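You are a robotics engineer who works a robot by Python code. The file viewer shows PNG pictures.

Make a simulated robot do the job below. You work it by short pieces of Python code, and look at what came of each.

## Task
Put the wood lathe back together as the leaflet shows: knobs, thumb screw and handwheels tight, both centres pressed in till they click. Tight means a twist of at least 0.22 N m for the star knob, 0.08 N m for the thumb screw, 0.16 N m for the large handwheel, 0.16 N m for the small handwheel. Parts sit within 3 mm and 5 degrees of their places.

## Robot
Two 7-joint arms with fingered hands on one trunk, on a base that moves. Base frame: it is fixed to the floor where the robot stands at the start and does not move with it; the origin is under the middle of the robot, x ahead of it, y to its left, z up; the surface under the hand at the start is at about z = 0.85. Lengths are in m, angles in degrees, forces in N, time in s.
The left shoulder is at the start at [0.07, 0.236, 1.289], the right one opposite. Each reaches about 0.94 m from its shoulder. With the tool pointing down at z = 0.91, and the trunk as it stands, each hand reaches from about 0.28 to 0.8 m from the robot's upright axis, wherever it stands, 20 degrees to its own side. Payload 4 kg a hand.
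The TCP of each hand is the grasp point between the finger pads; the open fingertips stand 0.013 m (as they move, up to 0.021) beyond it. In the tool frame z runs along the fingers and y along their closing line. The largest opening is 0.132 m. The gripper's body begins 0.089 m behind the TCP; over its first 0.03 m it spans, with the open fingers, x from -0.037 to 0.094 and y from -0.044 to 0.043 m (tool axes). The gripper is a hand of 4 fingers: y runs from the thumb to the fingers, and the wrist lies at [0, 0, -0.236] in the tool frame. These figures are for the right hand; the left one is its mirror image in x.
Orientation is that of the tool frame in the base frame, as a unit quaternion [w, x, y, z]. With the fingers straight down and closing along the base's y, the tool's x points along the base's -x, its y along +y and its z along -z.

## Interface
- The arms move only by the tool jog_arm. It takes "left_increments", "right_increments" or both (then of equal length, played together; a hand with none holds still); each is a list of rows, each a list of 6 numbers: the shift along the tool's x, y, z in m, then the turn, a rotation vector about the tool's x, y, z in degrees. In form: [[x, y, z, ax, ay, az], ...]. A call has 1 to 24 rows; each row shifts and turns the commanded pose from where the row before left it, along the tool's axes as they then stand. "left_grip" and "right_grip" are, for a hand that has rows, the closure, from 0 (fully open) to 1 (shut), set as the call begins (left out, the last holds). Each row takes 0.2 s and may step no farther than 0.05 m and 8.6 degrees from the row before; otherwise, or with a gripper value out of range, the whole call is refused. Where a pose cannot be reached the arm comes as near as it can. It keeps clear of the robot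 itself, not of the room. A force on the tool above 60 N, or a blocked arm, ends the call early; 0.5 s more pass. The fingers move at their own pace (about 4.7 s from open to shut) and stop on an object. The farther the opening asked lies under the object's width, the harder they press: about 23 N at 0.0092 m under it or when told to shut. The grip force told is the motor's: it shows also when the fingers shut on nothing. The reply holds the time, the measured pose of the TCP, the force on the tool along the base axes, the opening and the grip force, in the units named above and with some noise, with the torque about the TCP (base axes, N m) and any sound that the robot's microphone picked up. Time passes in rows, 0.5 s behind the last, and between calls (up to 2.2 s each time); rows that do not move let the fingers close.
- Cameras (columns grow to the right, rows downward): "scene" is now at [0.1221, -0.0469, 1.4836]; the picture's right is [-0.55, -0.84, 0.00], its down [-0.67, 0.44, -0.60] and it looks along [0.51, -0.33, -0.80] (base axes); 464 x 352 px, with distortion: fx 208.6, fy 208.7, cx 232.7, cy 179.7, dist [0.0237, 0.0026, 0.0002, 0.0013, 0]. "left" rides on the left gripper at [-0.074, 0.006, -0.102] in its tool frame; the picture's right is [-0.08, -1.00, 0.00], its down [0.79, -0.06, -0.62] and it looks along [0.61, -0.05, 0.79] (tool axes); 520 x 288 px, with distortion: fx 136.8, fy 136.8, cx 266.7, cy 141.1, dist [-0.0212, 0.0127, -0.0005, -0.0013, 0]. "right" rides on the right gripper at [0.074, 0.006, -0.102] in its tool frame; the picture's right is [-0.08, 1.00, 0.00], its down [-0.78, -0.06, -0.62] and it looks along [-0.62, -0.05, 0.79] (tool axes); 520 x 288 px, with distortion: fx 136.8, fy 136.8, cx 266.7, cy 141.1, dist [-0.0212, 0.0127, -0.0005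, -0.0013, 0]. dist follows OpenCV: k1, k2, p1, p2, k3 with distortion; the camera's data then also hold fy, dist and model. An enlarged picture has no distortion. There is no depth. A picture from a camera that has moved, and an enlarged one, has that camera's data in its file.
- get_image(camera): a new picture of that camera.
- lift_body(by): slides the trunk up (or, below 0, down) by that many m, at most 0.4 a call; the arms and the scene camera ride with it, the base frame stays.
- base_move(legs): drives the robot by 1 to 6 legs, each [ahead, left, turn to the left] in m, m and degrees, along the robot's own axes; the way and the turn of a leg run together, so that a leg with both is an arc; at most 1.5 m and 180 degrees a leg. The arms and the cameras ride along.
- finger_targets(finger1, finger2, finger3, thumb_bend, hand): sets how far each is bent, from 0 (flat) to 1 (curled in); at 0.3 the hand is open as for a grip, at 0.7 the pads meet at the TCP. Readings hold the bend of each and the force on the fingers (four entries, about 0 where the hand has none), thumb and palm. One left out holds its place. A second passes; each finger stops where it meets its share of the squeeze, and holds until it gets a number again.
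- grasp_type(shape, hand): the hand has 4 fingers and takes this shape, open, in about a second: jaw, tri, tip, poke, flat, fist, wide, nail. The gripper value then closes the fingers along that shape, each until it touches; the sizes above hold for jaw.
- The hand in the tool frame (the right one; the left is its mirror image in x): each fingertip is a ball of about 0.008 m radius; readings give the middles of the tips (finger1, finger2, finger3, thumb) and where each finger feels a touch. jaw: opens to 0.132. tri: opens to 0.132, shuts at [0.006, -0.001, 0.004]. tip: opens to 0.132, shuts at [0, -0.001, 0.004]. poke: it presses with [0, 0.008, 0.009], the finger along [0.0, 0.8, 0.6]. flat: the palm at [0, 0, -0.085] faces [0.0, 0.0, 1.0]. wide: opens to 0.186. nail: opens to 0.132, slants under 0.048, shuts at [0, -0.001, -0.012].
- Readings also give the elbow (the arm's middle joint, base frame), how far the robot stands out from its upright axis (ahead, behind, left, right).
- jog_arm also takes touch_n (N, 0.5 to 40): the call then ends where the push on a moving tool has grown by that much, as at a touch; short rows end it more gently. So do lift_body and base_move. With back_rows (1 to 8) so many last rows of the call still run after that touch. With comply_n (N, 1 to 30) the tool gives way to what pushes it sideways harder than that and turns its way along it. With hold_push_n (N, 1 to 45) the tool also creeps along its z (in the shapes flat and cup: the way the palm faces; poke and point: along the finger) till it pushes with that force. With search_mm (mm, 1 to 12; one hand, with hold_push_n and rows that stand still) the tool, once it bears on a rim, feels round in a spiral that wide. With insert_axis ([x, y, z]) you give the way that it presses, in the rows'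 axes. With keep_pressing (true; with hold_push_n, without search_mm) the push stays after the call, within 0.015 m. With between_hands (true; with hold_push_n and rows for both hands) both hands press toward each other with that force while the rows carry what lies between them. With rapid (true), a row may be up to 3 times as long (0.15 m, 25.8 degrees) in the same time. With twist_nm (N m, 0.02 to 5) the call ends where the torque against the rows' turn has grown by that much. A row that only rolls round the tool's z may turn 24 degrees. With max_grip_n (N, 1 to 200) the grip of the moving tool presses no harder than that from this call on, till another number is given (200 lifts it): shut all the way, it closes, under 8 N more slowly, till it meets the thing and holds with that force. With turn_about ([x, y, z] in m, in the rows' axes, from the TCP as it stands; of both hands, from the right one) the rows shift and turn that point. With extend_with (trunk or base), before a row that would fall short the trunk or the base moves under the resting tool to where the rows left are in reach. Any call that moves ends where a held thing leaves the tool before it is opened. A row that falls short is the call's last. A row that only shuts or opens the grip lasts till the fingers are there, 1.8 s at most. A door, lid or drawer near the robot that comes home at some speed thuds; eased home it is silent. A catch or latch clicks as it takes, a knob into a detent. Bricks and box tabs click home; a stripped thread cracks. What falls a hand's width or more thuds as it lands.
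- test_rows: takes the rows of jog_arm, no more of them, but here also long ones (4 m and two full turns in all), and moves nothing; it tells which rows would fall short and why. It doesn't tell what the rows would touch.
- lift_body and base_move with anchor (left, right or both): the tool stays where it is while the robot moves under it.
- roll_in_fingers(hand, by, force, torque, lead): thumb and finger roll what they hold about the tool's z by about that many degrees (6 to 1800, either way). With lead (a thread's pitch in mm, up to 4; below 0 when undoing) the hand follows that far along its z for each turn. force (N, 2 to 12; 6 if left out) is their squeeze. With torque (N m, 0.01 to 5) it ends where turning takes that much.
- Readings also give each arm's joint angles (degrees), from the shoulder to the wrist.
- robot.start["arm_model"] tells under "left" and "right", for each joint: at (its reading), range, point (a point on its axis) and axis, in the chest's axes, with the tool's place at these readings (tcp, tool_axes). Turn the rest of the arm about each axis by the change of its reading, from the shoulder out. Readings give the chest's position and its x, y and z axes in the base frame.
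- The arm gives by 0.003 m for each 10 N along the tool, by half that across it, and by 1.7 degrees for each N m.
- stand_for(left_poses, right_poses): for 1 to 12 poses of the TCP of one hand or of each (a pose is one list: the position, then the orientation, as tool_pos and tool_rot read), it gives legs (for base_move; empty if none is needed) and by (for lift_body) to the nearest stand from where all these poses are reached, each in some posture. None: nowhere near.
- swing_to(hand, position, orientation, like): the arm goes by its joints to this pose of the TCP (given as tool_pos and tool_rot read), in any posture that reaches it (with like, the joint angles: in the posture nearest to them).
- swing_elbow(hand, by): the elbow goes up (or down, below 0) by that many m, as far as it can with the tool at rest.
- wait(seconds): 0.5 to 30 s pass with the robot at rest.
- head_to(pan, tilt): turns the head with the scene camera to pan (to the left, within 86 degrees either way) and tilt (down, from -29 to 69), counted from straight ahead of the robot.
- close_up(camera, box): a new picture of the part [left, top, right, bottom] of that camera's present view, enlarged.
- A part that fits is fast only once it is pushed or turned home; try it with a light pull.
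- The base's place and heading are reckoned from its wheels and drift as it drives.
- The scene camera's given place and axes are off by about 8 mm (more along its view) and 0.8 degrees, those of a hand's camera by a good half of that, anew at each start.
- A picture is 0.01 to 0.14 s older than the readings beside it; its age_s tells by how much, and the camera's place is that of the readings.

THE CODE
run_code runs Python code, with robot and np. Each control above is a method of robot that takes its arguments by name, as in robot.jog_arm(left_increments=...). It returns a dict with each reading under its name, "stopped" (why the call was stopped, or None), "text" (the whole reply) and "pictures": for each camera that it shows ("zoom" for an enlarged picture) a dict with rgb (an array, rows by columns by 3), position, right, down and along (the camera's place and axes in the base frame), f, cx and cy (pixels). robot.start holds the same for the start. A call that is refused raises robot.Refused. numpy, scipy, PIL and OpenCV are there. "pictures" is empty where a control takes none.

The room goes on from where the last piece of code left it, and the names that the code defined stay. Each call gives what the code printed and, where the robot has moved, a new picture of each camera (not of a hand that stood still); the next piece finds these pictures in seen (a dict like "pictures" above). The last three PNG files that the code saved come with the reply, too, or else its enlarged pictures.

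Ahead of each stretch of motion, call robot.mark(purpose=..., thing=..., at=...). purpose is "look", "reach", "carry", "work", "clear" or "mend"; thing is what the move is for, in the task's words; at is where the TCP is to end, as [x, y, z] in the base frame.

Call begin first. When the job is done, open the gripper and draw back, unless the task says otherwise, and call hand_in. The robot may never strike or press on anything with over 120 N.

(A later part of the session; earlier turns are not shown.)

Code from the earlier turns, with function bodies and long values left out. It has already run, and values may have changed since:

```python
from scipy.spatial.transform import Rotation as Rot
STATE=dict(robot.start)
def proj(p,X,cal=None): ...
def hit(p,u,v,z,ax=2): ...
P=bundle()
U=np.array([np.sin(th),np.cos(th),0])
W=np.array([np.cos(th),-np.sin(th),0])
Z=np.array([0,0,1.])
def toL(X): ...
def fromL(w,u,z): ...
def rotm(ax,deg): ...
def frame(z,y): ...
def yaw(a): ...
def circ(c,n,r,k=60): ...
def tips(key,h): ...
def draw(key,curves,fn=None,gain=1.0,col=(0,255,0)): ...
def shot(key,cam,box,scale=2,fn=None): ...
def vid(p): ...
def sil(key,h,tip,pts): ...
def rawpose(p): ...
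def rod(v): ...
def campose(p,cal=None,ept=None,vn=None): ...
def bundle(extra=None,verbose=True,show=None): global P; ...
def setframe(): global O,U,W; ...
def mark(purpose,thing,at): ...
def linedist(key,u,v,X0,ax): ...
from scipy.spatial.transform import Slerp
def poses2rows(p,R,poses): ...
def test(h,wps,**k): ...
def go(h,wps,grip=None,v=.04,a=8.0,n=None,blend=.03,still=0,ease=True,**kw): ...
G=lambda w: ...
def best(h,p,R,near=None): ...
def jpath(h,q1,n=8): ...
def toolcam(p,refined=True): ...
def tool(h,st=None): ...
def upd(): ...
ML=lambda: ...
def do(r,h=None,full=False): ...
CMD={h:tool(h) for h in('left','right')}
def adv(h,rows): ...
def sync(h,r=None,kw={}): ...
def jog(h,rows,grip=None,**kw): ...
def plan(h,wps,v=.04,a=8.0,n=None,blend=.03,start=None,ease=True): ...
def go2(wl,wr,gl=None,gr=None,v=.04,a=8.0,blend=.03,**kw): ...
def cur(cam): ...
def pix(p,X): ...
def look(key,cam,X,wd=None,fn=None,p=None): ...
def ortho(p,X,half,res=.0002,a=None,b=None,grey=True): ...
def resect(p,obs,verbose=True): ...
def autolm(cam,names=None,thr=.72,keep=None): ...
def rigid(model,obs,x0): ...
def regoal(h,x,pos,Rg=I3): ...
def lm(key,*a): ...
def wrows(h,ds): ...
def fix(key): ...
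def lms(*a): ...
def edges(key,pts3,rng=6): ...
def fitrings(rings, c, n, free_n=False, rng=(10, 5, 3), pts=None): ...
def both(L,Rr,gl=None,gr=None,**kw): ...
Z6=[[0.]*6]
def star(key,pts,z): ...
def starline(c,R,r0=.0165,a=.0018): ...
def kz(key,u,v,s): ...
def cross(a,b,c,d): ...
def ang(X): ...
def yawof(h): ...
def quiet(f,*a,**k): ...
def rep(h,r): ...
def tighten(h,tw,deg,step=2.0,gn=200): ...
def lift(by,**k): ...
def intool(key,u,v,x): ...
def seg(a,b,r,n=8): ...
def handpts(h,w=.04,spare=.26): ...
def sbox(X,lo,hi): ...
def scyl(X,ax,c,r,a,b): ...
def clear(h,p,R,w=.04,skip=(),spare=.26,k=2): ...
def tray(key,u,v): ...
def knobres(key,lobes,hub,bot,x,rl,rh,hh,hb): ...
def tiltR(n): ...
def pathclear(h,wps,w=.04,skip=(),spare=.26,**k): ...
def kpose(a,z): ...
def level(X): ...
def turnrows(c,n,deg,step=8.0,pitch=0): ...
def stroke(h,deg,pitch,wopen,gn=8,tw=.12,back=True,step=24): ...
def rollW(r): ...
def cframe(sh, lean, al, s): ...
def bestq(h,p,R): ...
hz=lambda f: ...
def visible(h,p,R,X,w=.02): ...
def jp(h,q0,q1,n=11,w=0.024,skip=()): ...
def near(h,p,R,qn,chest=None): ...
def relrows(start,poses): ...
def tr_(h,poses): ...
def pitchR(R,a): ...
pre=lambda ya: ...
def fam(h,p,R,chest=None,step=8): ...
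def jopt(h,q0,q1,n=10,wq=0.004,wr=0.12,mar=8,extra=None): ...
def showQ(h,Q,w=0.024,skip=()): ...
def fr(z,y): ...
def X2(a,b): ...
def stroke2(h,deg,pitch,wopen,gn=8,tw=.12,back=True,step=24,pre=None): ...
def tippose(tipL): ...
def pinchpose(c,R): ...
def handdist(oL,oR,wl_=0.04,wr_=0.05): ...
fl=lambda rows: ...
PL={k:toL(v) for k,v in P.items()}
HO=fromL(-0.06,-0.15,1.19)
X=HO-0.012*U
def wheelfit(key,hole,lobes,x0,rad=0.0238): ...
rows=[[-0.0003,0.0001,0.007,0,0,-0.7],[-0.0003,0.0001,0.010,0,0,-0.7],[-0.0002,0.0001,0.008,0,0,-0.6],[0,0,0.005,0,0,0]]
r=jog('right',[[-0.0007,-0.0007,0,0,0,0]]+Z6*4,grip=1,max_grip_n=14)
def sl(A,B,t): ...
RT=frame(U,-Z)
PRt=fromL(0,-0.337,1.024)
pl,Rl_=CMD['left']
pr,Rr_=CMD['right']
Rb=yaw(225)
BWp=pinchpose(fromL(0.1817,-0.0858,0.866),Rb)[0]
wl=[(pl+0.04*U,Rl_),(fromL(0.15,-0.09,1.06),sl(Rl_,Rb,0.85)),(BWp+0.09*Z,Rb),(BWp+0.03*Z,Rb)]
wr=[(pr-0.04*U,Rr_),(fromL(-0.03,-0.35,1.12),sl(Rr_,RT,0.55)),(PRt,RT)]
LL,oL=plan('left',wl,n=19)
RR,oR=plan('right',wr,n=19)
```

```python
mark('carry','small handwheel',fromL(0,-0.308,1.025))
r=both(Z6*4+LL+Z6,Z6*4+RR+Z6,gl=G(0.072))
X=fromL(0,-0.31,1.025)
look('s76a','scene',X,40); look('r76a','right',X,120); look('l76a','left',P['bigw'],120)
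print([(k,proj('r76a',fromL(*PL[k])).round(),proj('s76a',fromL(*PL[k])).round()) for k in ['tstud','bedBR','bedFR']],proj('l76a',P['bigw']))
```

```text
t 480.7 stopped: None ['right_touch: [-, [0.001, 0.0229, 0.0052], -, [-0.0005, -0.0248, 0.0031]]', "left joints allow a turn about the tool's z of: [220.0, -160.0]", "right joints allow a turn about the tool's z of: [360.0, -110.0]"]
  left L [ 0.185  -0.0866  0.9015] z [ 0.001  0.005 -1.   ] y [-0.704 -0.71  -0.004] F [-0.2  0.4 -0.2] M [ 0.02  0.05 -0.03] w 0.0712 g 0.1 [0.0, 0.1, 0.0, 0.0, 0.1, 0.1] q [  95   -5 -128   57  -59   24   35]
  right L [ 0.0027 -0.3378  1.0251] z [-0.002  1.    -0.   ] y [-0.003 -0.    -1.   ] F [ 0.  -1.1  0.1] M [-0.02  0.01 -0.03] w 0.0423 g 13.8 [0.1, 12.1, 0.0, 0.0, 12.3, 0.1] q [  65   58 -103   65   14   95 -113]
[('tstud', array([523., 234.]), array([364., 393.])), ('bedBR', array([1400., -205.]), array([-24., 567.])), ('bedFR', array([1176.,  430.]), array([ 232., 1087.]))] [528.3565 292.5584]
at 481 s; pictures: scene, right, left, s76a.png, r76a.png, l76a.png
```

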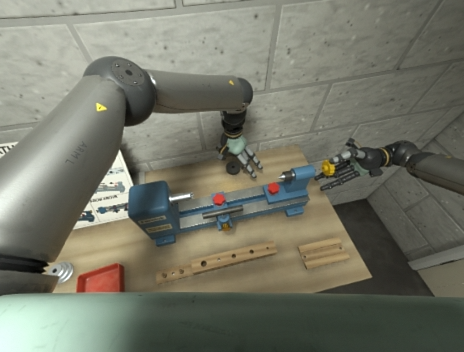

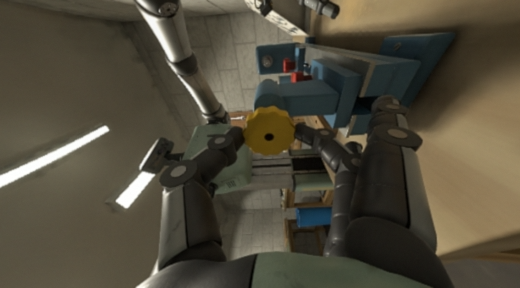

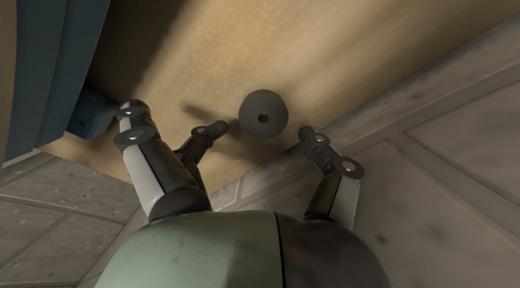

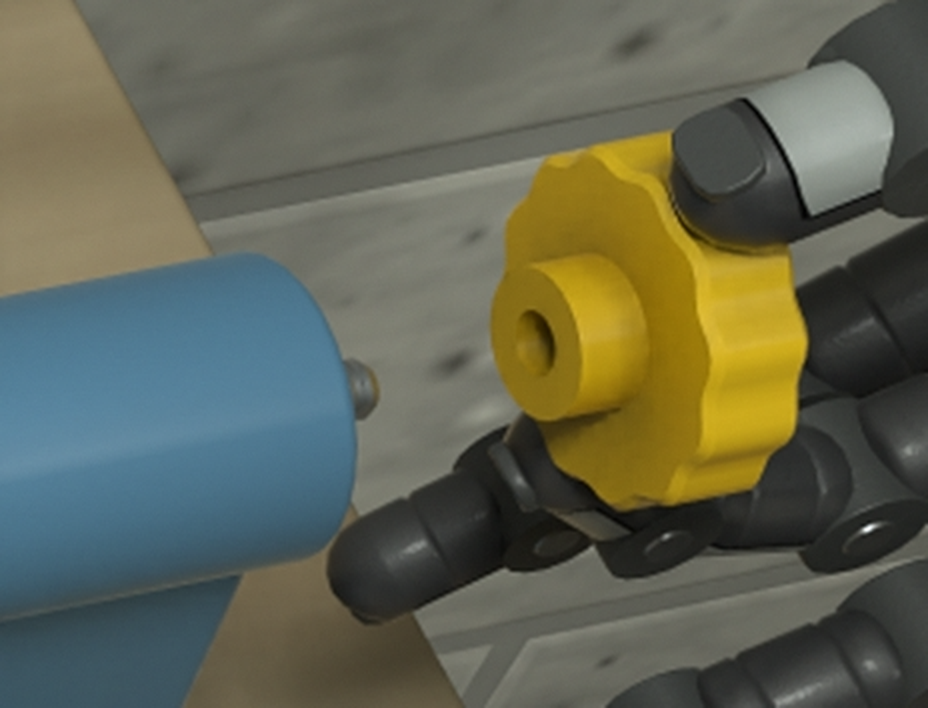

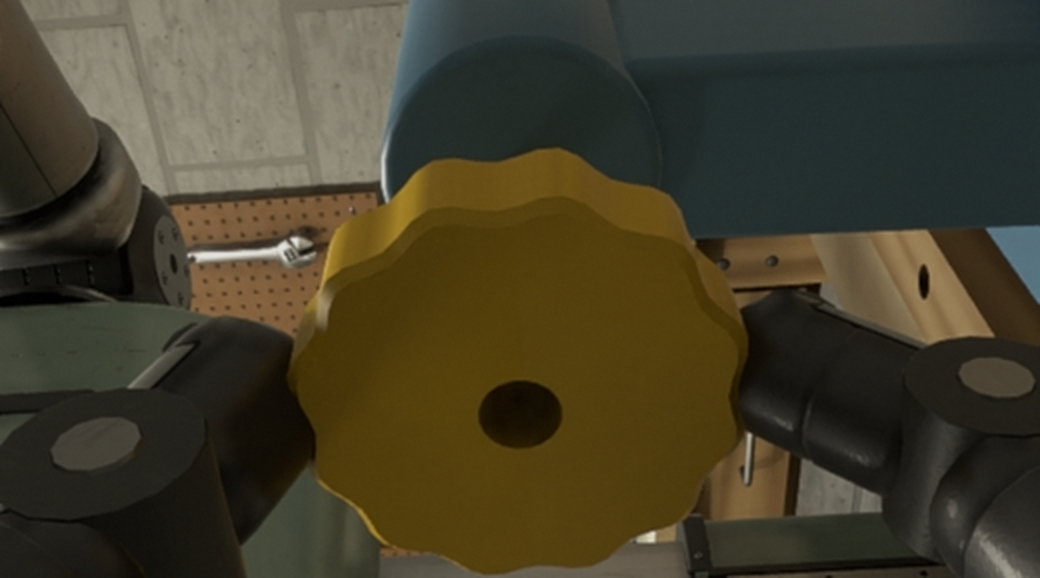

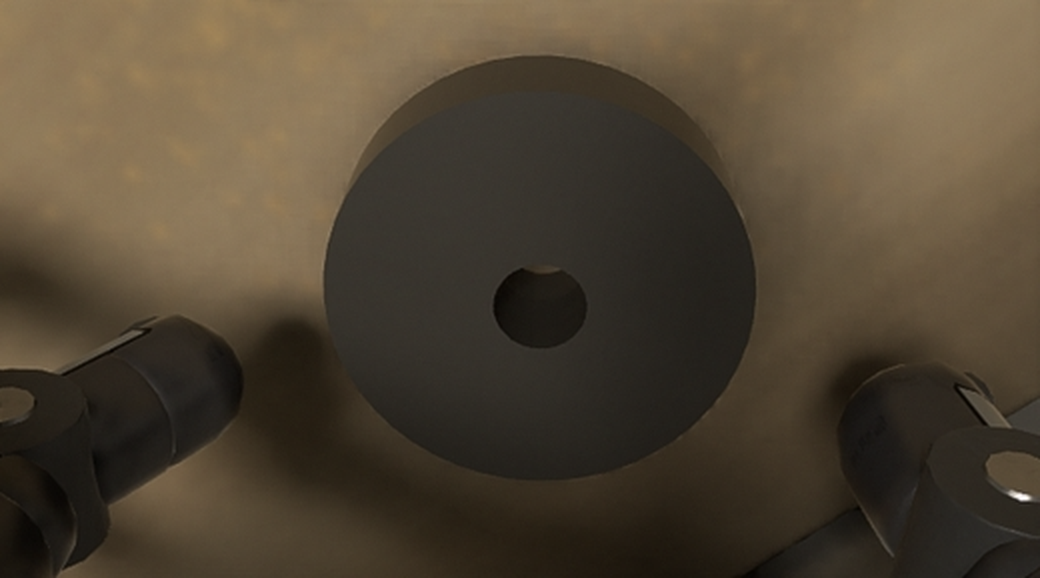

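```python
P['tstud']=fromL(*PL['tstud']); P['tface']=fromL(0.0001,-0.2822,1.025)
look('s76b','scene',fromL(0,-0.25,1.0),70)
lm('s76a','tstud',368,386)
pts=[(381,180),(392,128),(430,72),(480,42),(520,35),(560,38),(620,72),(652,120),(663,170)]
cb,_=fitrings([('r76a',0,0.02)],P['tface'],U,rng=(5,),pts=[pts])
uv=proj('r76a',cb); lm('r76a','tface',*uv)
x=wheelfit('r76a',(520,415),[(290,370),(316,473),(381,538),(485,575),(590,567),(690,522),(745,437),(747,340),(690,252),(568,196),(432,208),(328,275)],[0,0,-0.002,0,0,0],rad=0.024)
pt,Rt=toolcam('r76a'); hub=pt+Rt@(x[:3]+rod(x[3:])@[0,0,0.022]); print('tcp',toL(pt),'hub',toL(hub),'flat',toL(pt+Rt@x[:3]),(ML()@Rt@rod(x[3:]))[:,2])
print('scene hub',toL(hit('s76a',535,343,hub[2])))
hb=X2(('s76a',535,343),('r76a',*proj('r76a',hub)))
cu=[circ(P['tface']+0.001*U,U,0.02),circ(fromL(0,-0.2245,1.025),U,0.02),circ(P['tstud'],U,0.003),circ(P['tstud']+0.002*U,U,0.004),circ(hb,U,0.01),circ(hb-0.009*U,U,0.01),circ(hb-0.01*U,U,0.024),circ(hb-0.021*U,U,0.024)]
draw('s76a',cu); draw('r76a',cu,gain=2)
```

```text
scene resect [-0.1  0.2  0. ] [-0.06 -0.04  0.02] res [0.]
centre [ 0.0025 -0.2817  1.0249] n [-0.  1. -0.] med res 0.035 12
right resect [0.  2.  0.2] [-0.1  0.   0. ] res [0.1]
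flat centre in tool [ 0.0004 -0.0009 -0.0018] rot [-0.8 -0.  -1.4] rms 2.4
tcp [ 0.0008 -0.339   1.0252] hub [ 0.0012 -0.3189  1.0258] flat [ 0.0013 -0.3409  1.0261] [-0.0042  0.9999 -0.0142]
scene hub [ 0.001  -0.3175  1.0258]
[ 0.0007 -0.3175  1.0259] gap [0.42 0.25 0.08]
at 481 s; pictures: s76b.png, s76a.png, r76a.png
```

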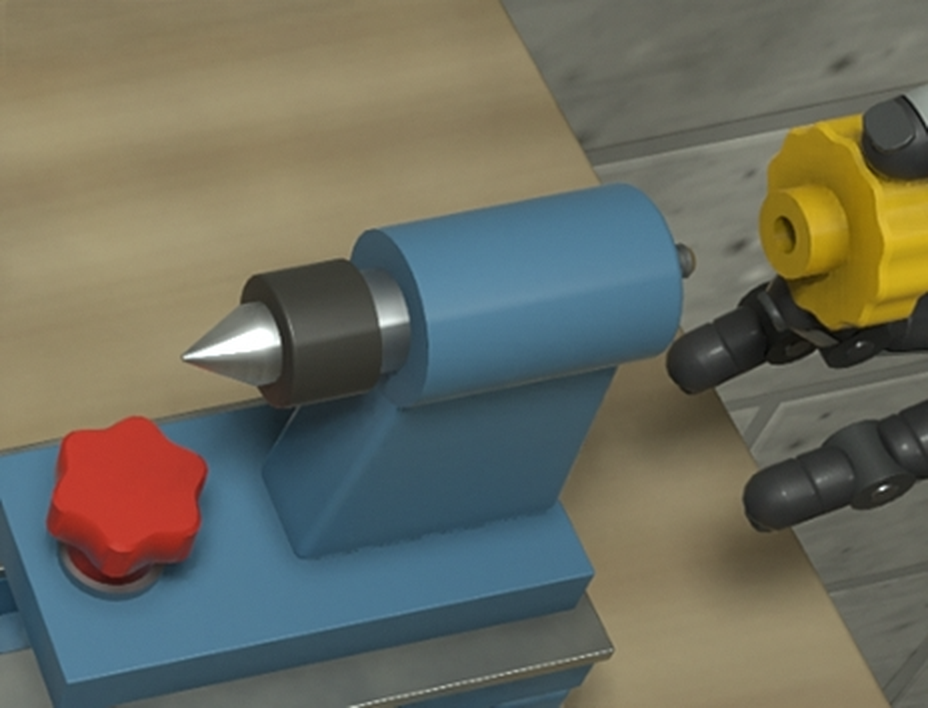

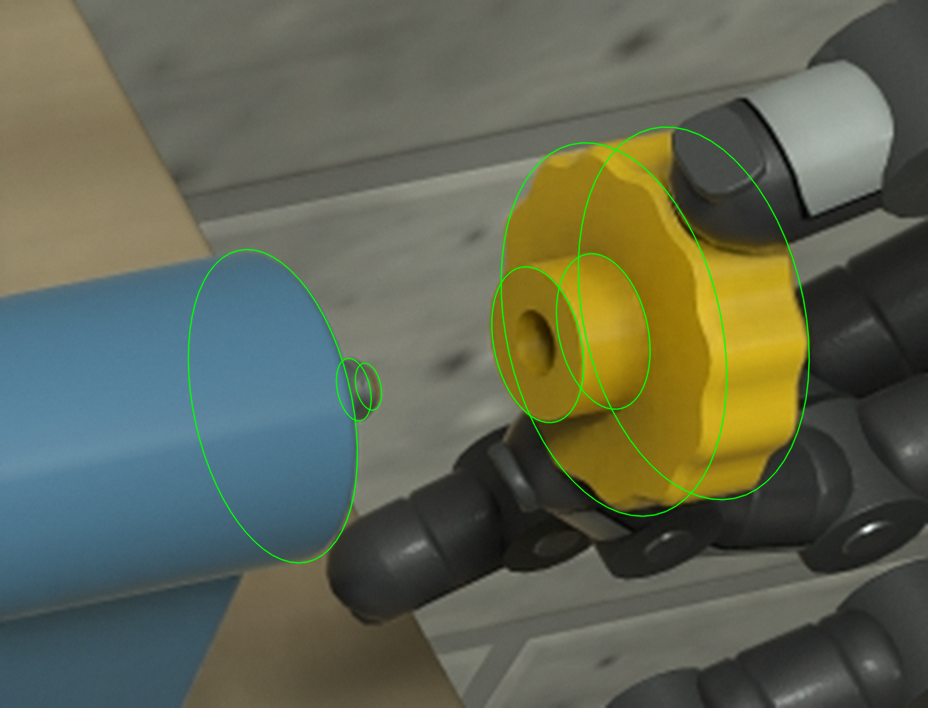

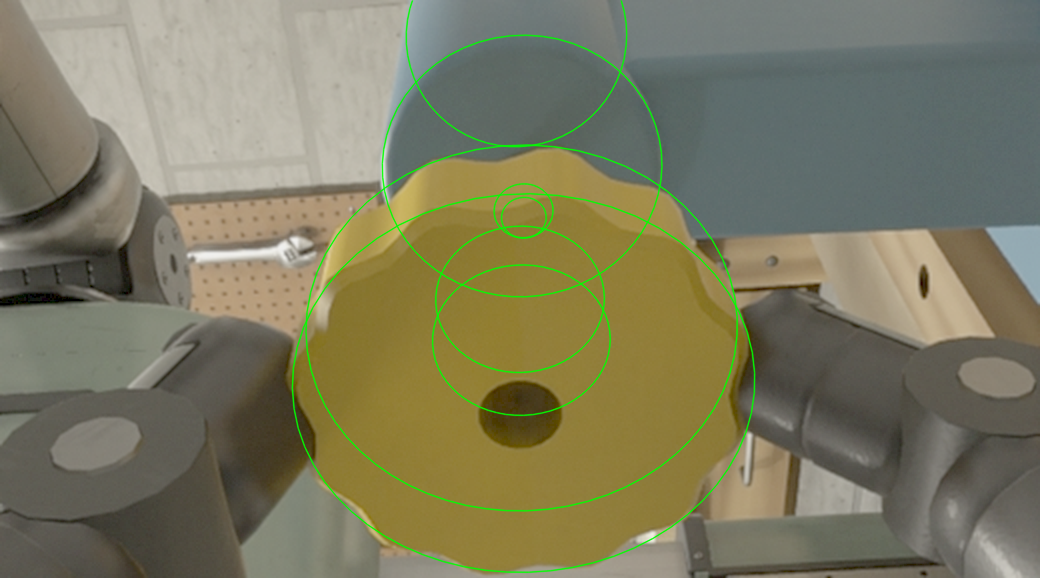

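```python
fix('r76a'); CMD['right']=(CMD['right'][0],RT)
ds=[0.005*U-0.0004*W-0.0005*Z]*2+[0.005*U,0.004*U]+[0.002*U]*8
r=jog('right',wrows('right',ds),touch_n=2.5); rep('right',r)
X=fromL(0,-0.30,1.025)
look('s77a','scene',X,40); look('r77a','right',X,120)
print(proj('s77a',P['tstud']))
```

```text
right fixed at [ 0.0008 -0.339   1.0252]
t 483.5 stopped: stopped in row 12 (right hand): the force on the tool changed by as much as was asked; the commanded pose now lies on the row's line, as far along as the tool got ['right_touch: [-, [0.0011, 0.023, 0.0051], -, [-0.0008, -0.0239, 0.0028]]', "right joints allow a turn about the tool's z of: [360.0, -130.0]", "stopped in row 12 (right hand): the force on the tool changed by as much as was asked; the commanded pose now lies on the row's line, as far along as the tool got"]
  right L [ 0.0005 -0.3072  1.0243] z [-0.002  1.    -0.002] y [-0.003 -0.002 -1.   ] F [-1.3  0.4  0. ] M [-0.05  0.01 -0.02] w 0.0419 g 13.8 [0.0, 12.4, 0.0, 0.0, 12.9, 0.1] q [  67   59 -107   70   16   90 -113]
483.5 L [ 0.0005 -0.3072  1.0243] Ftool [-1.3  0.   0.4] Mz 0.005 w 0.0419 [0.0, 12.4, 0.0, 0.0, 12.9, 0.1] q7 -112.6 stopped in row 12 (right hand): the force on the tool changed by as mu []
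[433.7197 369.6511]
at 484 s; pictures: scene, right, s77a.png, r77a.png
```

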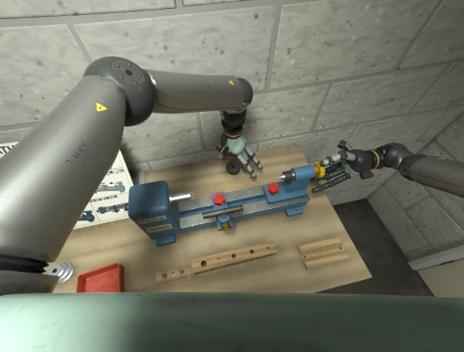

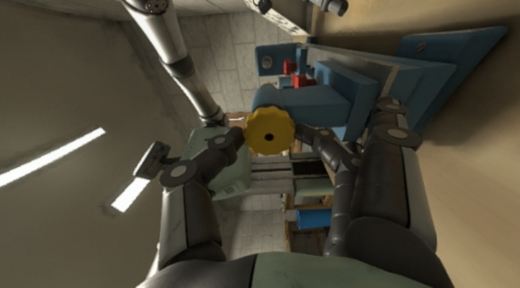

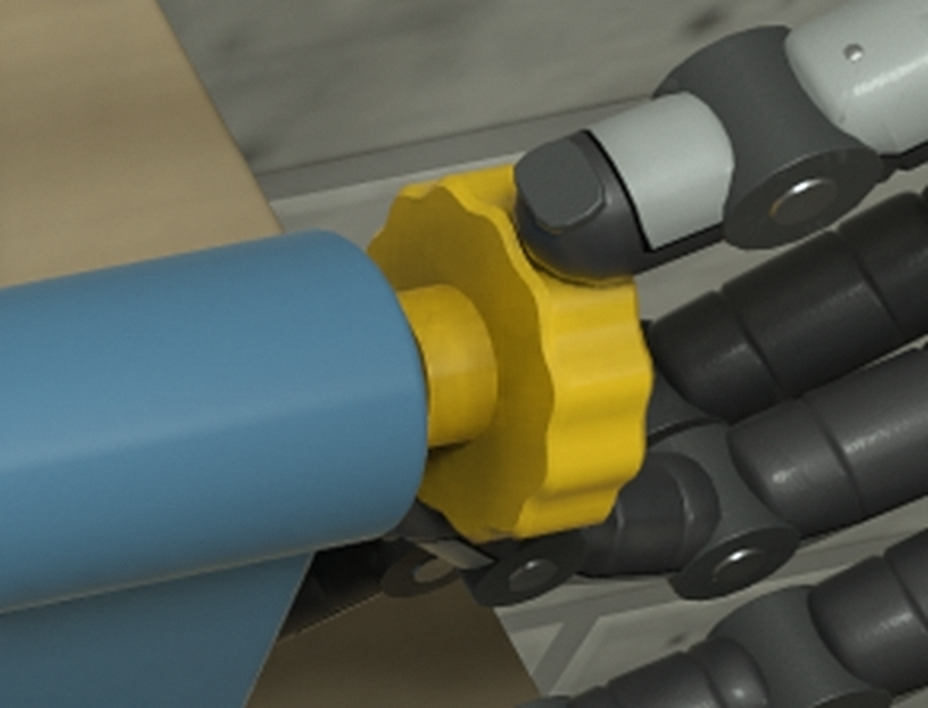

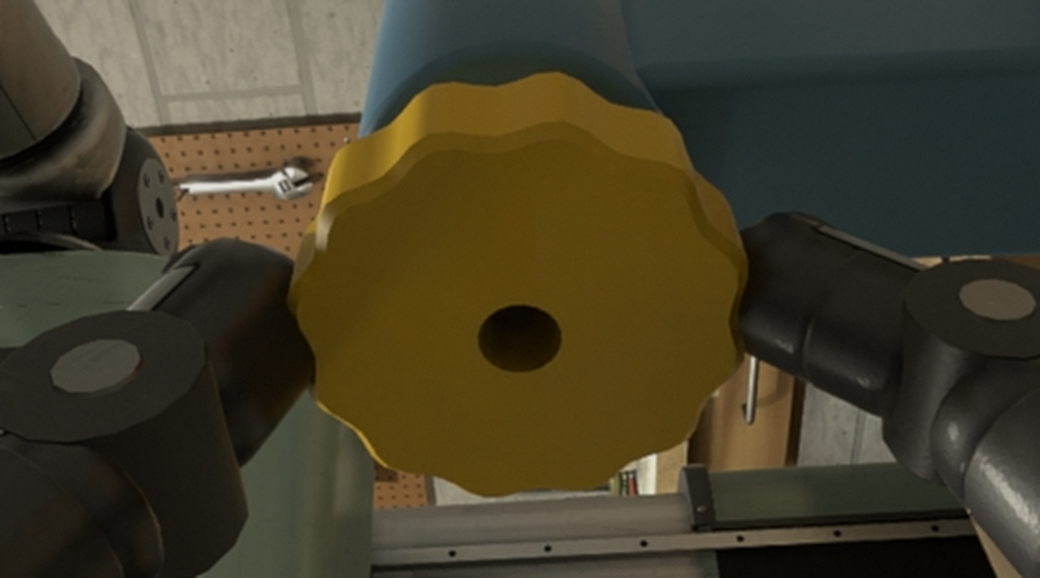

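```python
mark('work','small handwheel',fromL(0,-0.304,1.025))
CMD['right']=(CMD['right'][0],RT)
rows=wrows('right',[0.0005*Z-0.0002*W])+[[0,0,0,0,0,18.3]]*15
r=jog('right',rows,hold_push_n=3,twist_nm=0.18); rep('right',r)
look('s78a','scene',X,40); look('r78a','right',X,120)
print(proj('s78a',P['tstud']))
```

```text
t 487.1 stopped: None ['right_touch: [-, [0.0013, 0.0227, 0.0044], -, [-0.0015, -0.0237, 0.0029]]', "right joints allow a turn about the tool's z of: [100.0, -360.0]"]
  right L [ 0.0009 -0.3065  1.0242] z [ 0.004  1.    -0.   ] y [ 0.997 -0.004 -0.083] F [-0.1 -3.7  0.4] M [ 0.01 -0.02 -0.11] w 0.0419 g 14.3 [0.0, 13.1, 0.0, 0.0, 13.4, 0.0] q [  83   39 -134   53  -78  114   65]
487.1 L [ 0.0009 -0.3065  1.0242] Ftool [ 0.4 -0.2 -3.7] Mz -0.019 w 0.0419 [0.0, 13.1, 0.0, 0.0, 13.4, 0.0] q7 64.7  []
[433.2975 372.2006]
at 487 s; pictures: scene, right, s78a.png, r78a.png
```

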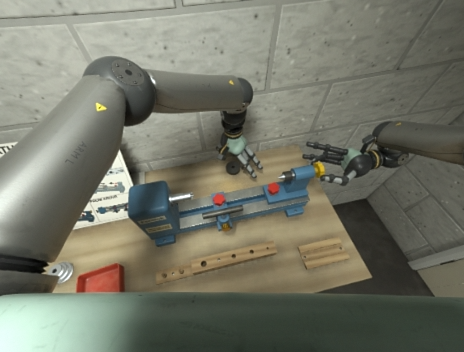

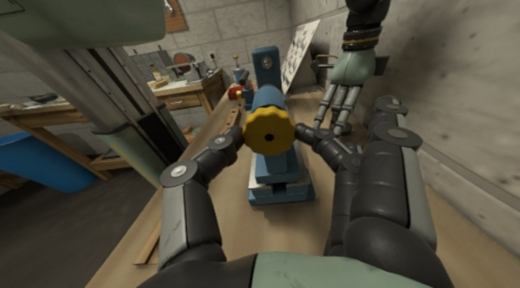

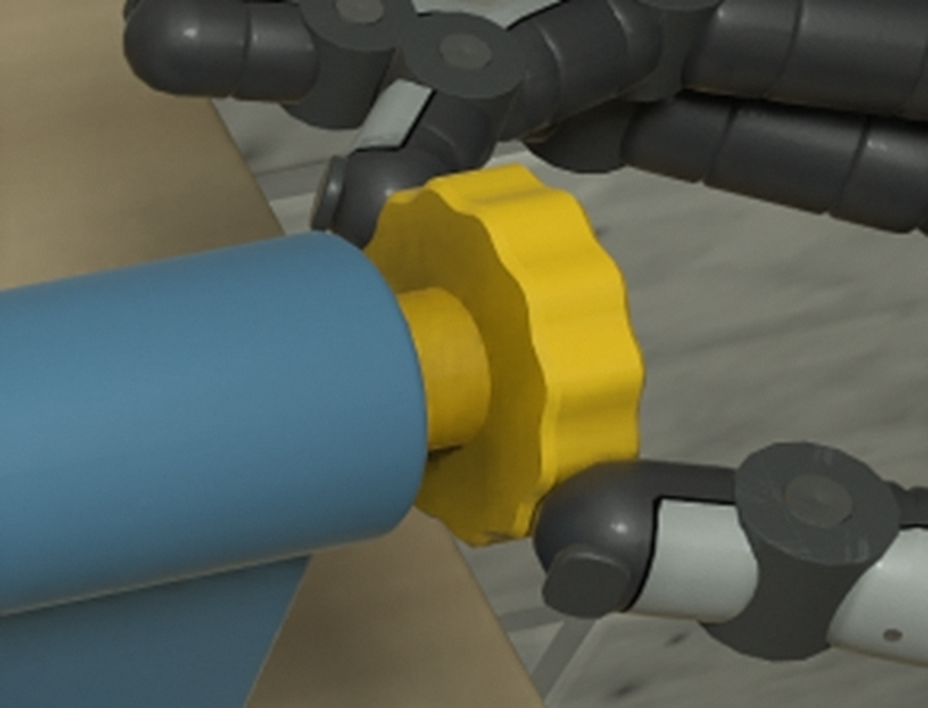

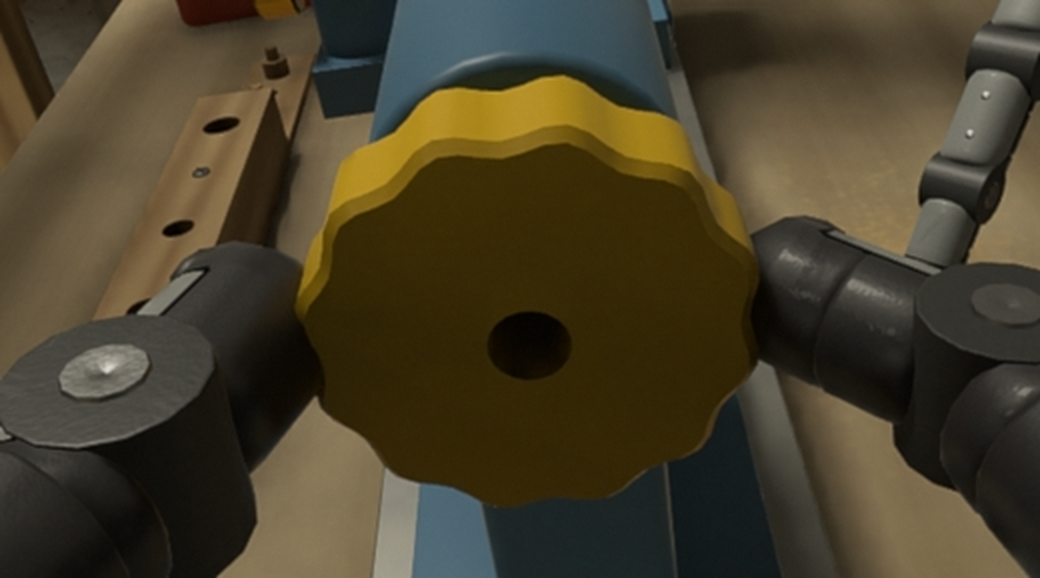

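```python
rows=Z6+[[0,0,0,0,0,-23.1]]*13
print(robot.test_rows(right_increments=fl(rows+[[0,0,0,0,0,150],[0,0,0,0,0,150]]))['text'][:150])
r=jog('right',rows,grip=G(0.055)); rep('right',r)
look('s79a','scene',X,40); look('r79a','right',X,120)
```

```text
every row is in reach
right fingertips at the last pose, as now bent (base frame): [[0.598, -0.629, 1.041], [0.537, -0.617, 1.022], [0.587, -0.624, 0.
t 491.2 stopped: None ["right joints allow a turn about the tool's z of: [360.0, -100.0]"]
  right L [-0.0002 -0.3043  1.0247] z [0.001 1.    0.004] y [ 0.441  0.003 -0.898] F [-0.8  0.1 -0.2] M [-0.05  0.01  0.01] w 0.0556 g 0.1 [0.0, 0.1, 0.0, 0.0, 0.1, 0.0] q [  57   54  -99   62   58   94 -100]
491.2 L [-0.0002 -0.3043  1.0247] Ftool [-0.8 -0.2  0.1] Mz 0.005 w 0.0556 [0.0, 0.1, 0.0, 0.0, 0.1, 0.0] q7 -100.1  []
at 491 s; pictures: scene, right, s79a.png, r79a.png
```

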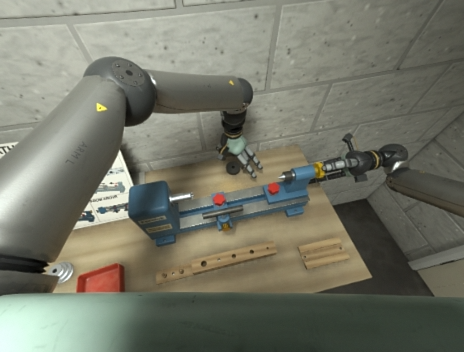

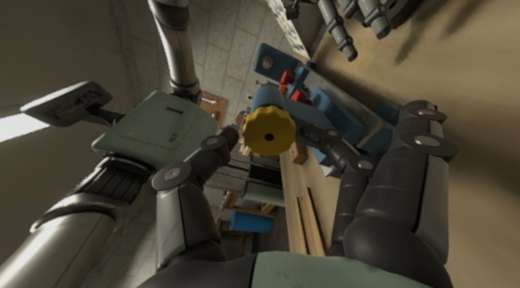

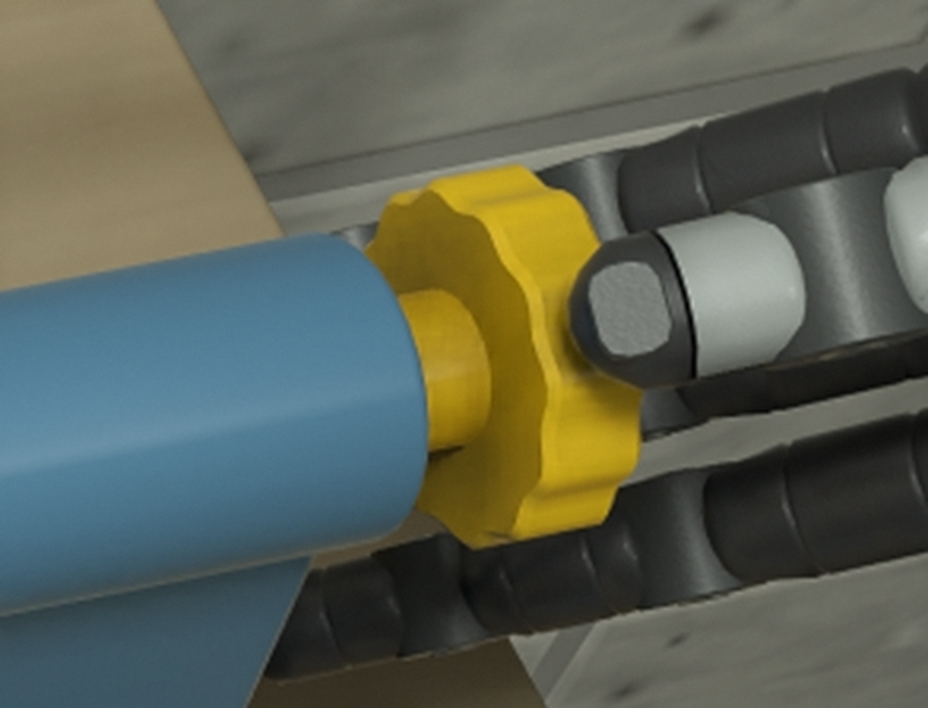

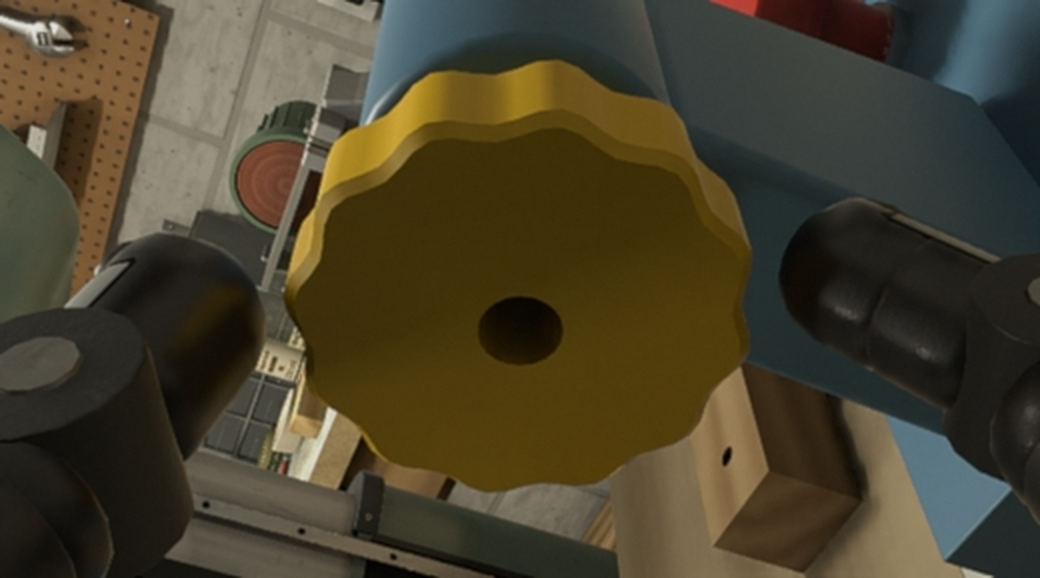

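```python
x=wheelfit('r79a',(520,331),[(286,291),(310,390),(381,456),(485,491),(592,484),(688,438),(748,352),(750,252),(692,160),(568,106),(428,118),(322,187)],[0,0,-0.002,0,0,0],rad=0.024)
pre=[x[0]*0.7,x[1]*0.5,(x[2]+0.0005)]
r=stroke2('right',300,0.00125,0.055,gn=10,tw=0.14,step=22,pre=pre)
if not r['stopped']: r=stroke2('right',300,0.00125,0.055,gn=10,tw=0.14,step=14)
print(STATE['right_joint angles'])
look('s80a','scene',X,40); look('r80a','right',X,120)
```

```text
flat centre in tool [ 0.0015 -0.0009 -0.0035] rot [-0.3 -0.  -1.7] rms 2.1
495.9 L [ 0.0004 -0.307   1.0262] Ftool [ 1.3  2.  -1.9] Mz -0.01 w 0.041 [0.1, 10.4, 0.0, 0.0, 8.1, 0.0] q7 82.6  []
506.1 L [-0.0009 -0.3049  1.0241] Ftool [-1.   0.3  3. ] Mz -0.062 w 0.0402 [0.0, 9.1, 0.0, 0.0, 8.4, 0.0] q7 84.5  []
[51.7, 51.1, -91.4, 58.1, 67.5, 98.4, -87.5]
at 510 s; pictures: scene, s80a.png, r80a.png
```

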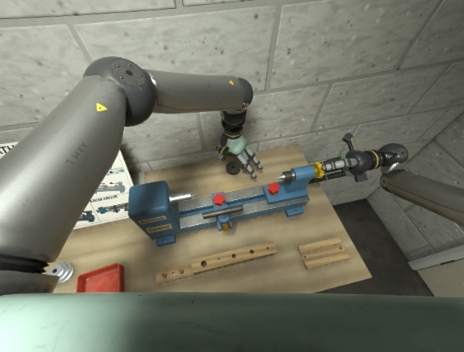

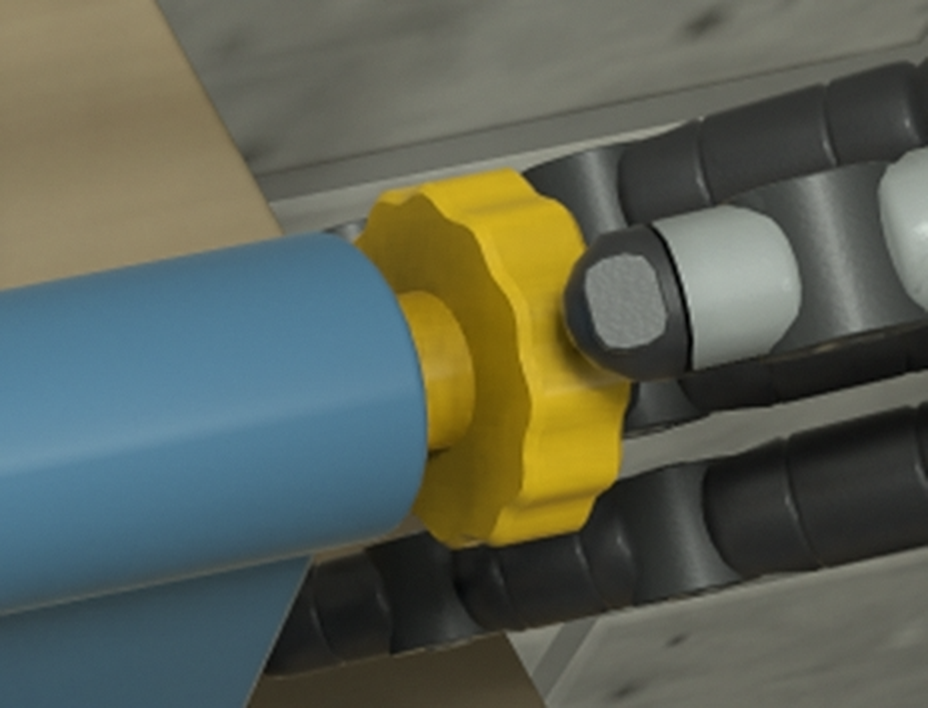

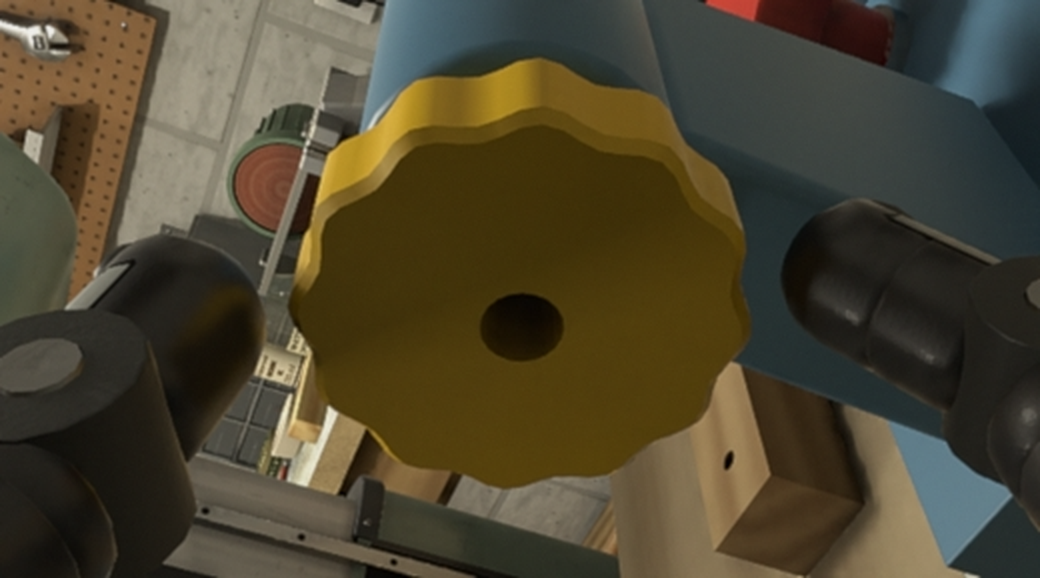

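```python
def stroke3(h,deg,adv_,wopen,gn=10,tw=.14,n=22,pre=None,back=None):
    first=[[0.]*6] if pre is None else [list(pre)+[0,0,0],[0.]*6]
    r=quiet(jog,h,first+[[0,0,adv_/n,0,0,deg/n]]*n,grip=1,max_grip_n=gn,twist_nm=tw); rep(h,r)
    if r['stopped']: return r
    b=back or deg; m=int(np.ceil(b/24)); r2=quiet(jog,h,Z6+[[0,0,0,0,0,-b/m]]*m,grip=G(wopen))
    if r2['stopped']: rep(h,r2); return r2
    return r
r=stroke3('right',270,0.0013,0.055,n=23)
if not r['stopped']: r=stroke3('right',270,0.001,0.055,n=23)
print(STATE['right_joint angles'])
look('s81a','scene',X,40); look('r81a','right',X,120)
```

```text
516.5 L [ 0.0001 -0.3029  1.0247] Ftool [-1.9  4.2 -1.3] Mz -0.059 w 0.0411 [0.0, 11.0, 0.0, 0.0, 7.5, 0.0] q7 69.7  []
527.7 L [ 0.0012 -0.3026  1.0237] Ftool [ 0.4 -1.1  1.3] Mz -0.039 w 0.0411 [0.1, 8.3, 0.1, 0.0, 10.1, 0.0] q7 72.2  []
[51.2, 50.6, -90.6, 57.9, 69.6, 98.6, -84.9]
at 532 s; pictures: scene, s81a.png, r81a.png
```

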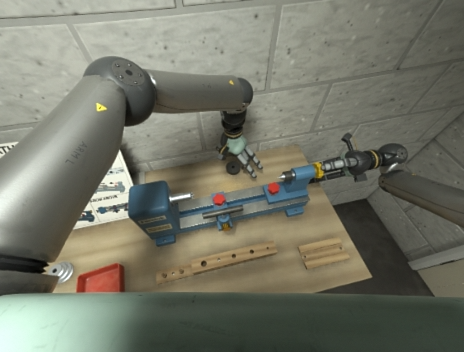

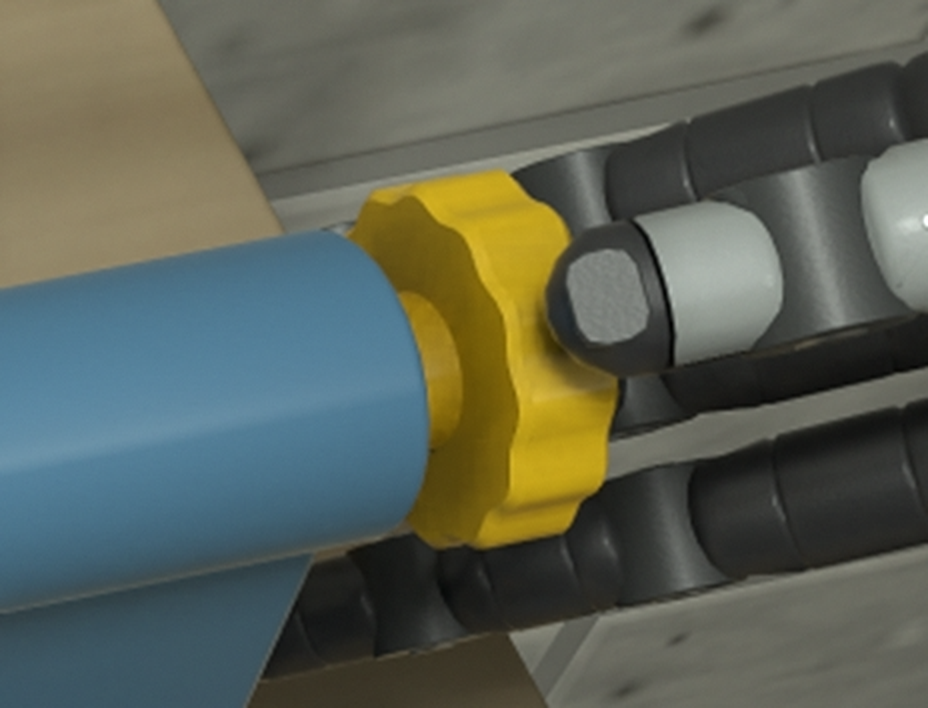

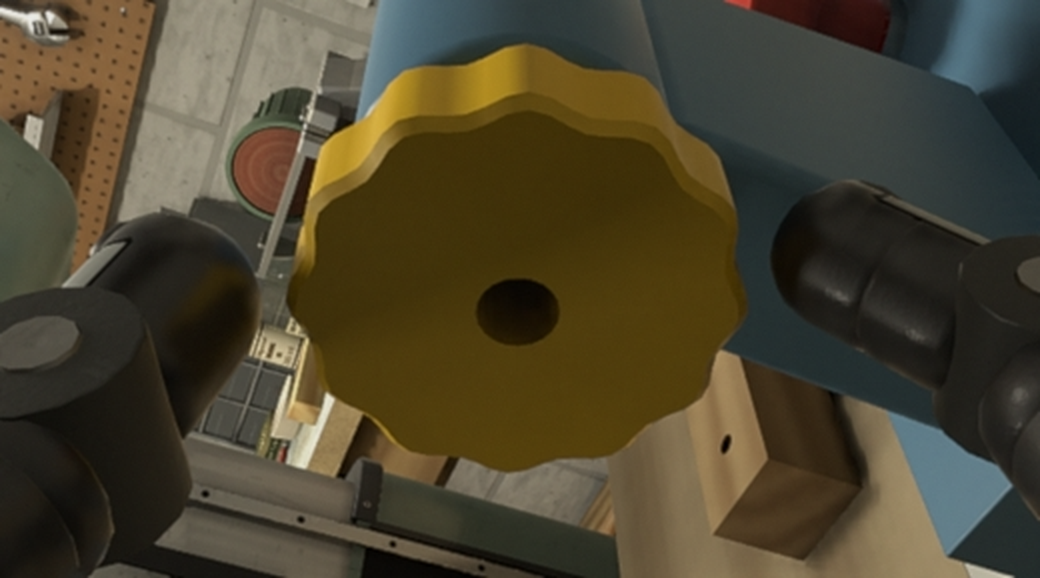

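```python
r=stroke3('right',200,0.0006,0.055,n=23,gn=14,tw=0.15)
print(STATE['right_joint angles'],STATE['right_moment'])
look('s82a','scene',X,40); look('r82a','right',X,120)
```

```text
534.8 L [ 0.0005 -0.3031  1.0253] Ftool [ 1.8 -2.3  1.4] Mz 0.308 w 0.0401 [0.1, 13.6, 0.1, 0.1, 15.0, 0.0] q7 -68.8 stopped in row 6 (right hand): the torque grew by the amount asked; th []
[54.5, 52.5, -96.3, 60.5, 62.7, 95.5, -68.8] [-0.01, 0.31, 0.01]
at 535 s; pictures: scene, right, s82a.png, r82a.png
```

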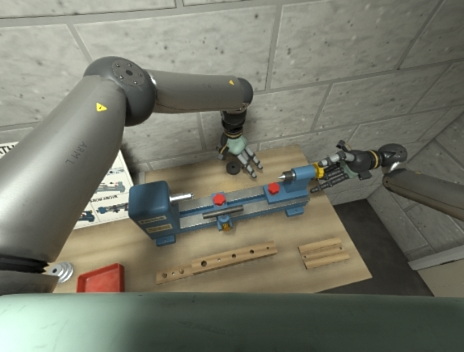

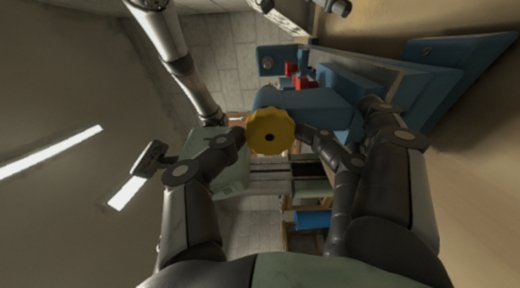

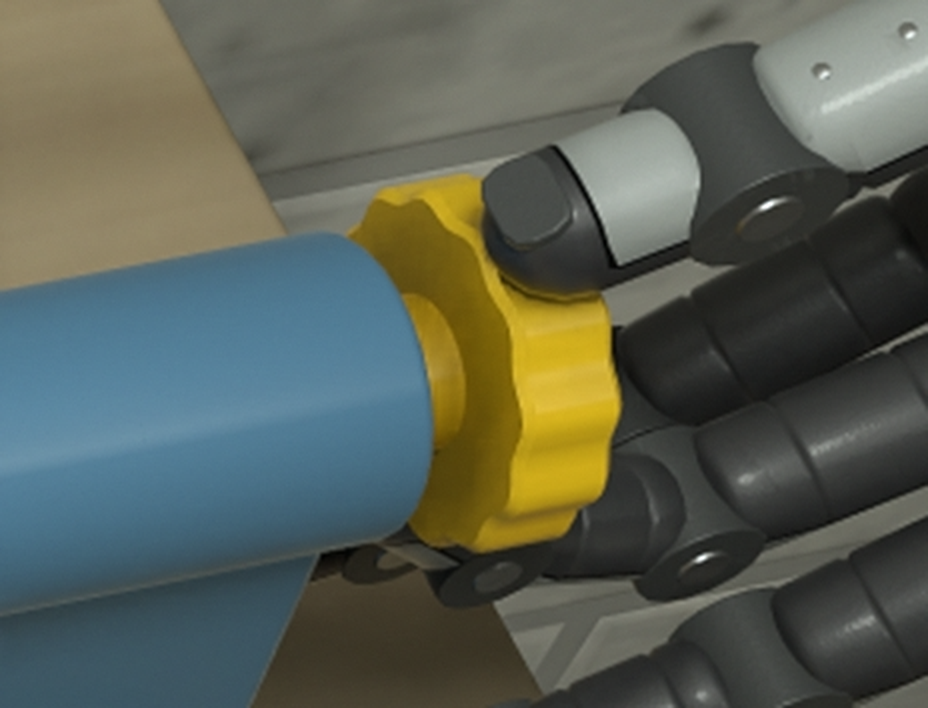

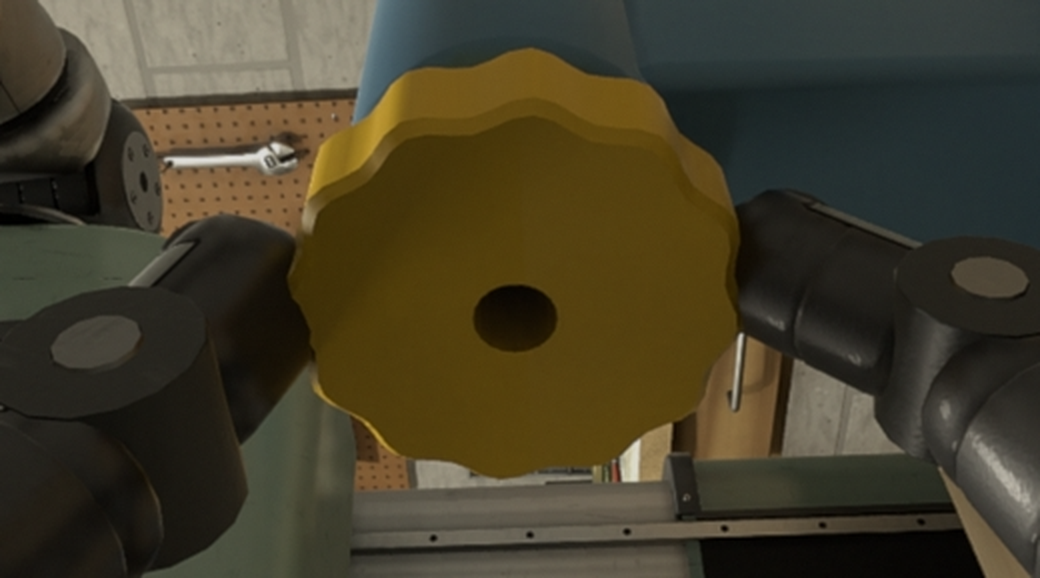

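```python
r=jog('right',[[0,0,0,0,0,1.2]]*22,grip=1,max_grip_n=20,twist_nm=0.56); rep('right',r)
print([l for l in r['text'].split('\n') if 'heard' in l])
look('r83a','right',X,120)
```

```text
t 540.3 stopped: stopped in row 18 (right hand): the torque grew by the amount asked; the commanded pose is now the measured one ['right_touch: [-, [-0.0006, 0.023, 0.0044], -, [0.0001, -0.0224, 0.0024]]', "right joints allow a turn about the tool's z of: [360.0, -140.0]", 'stopped in row 18 (right hand): the torque grew by the amount asked; the commanded pose is now the measured one']
  right L [ 0.0006 -0.3041  1.0246] z [-0.004  1.     0.001] y [-0.275  0.    -0.961] F [-1.7  1.4  2. ] M [-0.   -0.4   0.04] w 0.0393 g 20.0 [0.1, 18.9, 0.0, 0.0, 20.2, 0.0] q [  57   54 -100   62   57   94  -58]
540.3 L [ 0.0006 -0.3041  1.0246] Ftool [-2.2 -1.4  1.4] Mz -0.402 w 0.0393 [0.1, 18.9, 0.0, 0.0, 20.2, 0.0] q7 -58.4 stopped in row 18 (right hand): the torque grew by the amount asked; t []
[]
at 540 s; pictures: scene, right, r83a.png
```

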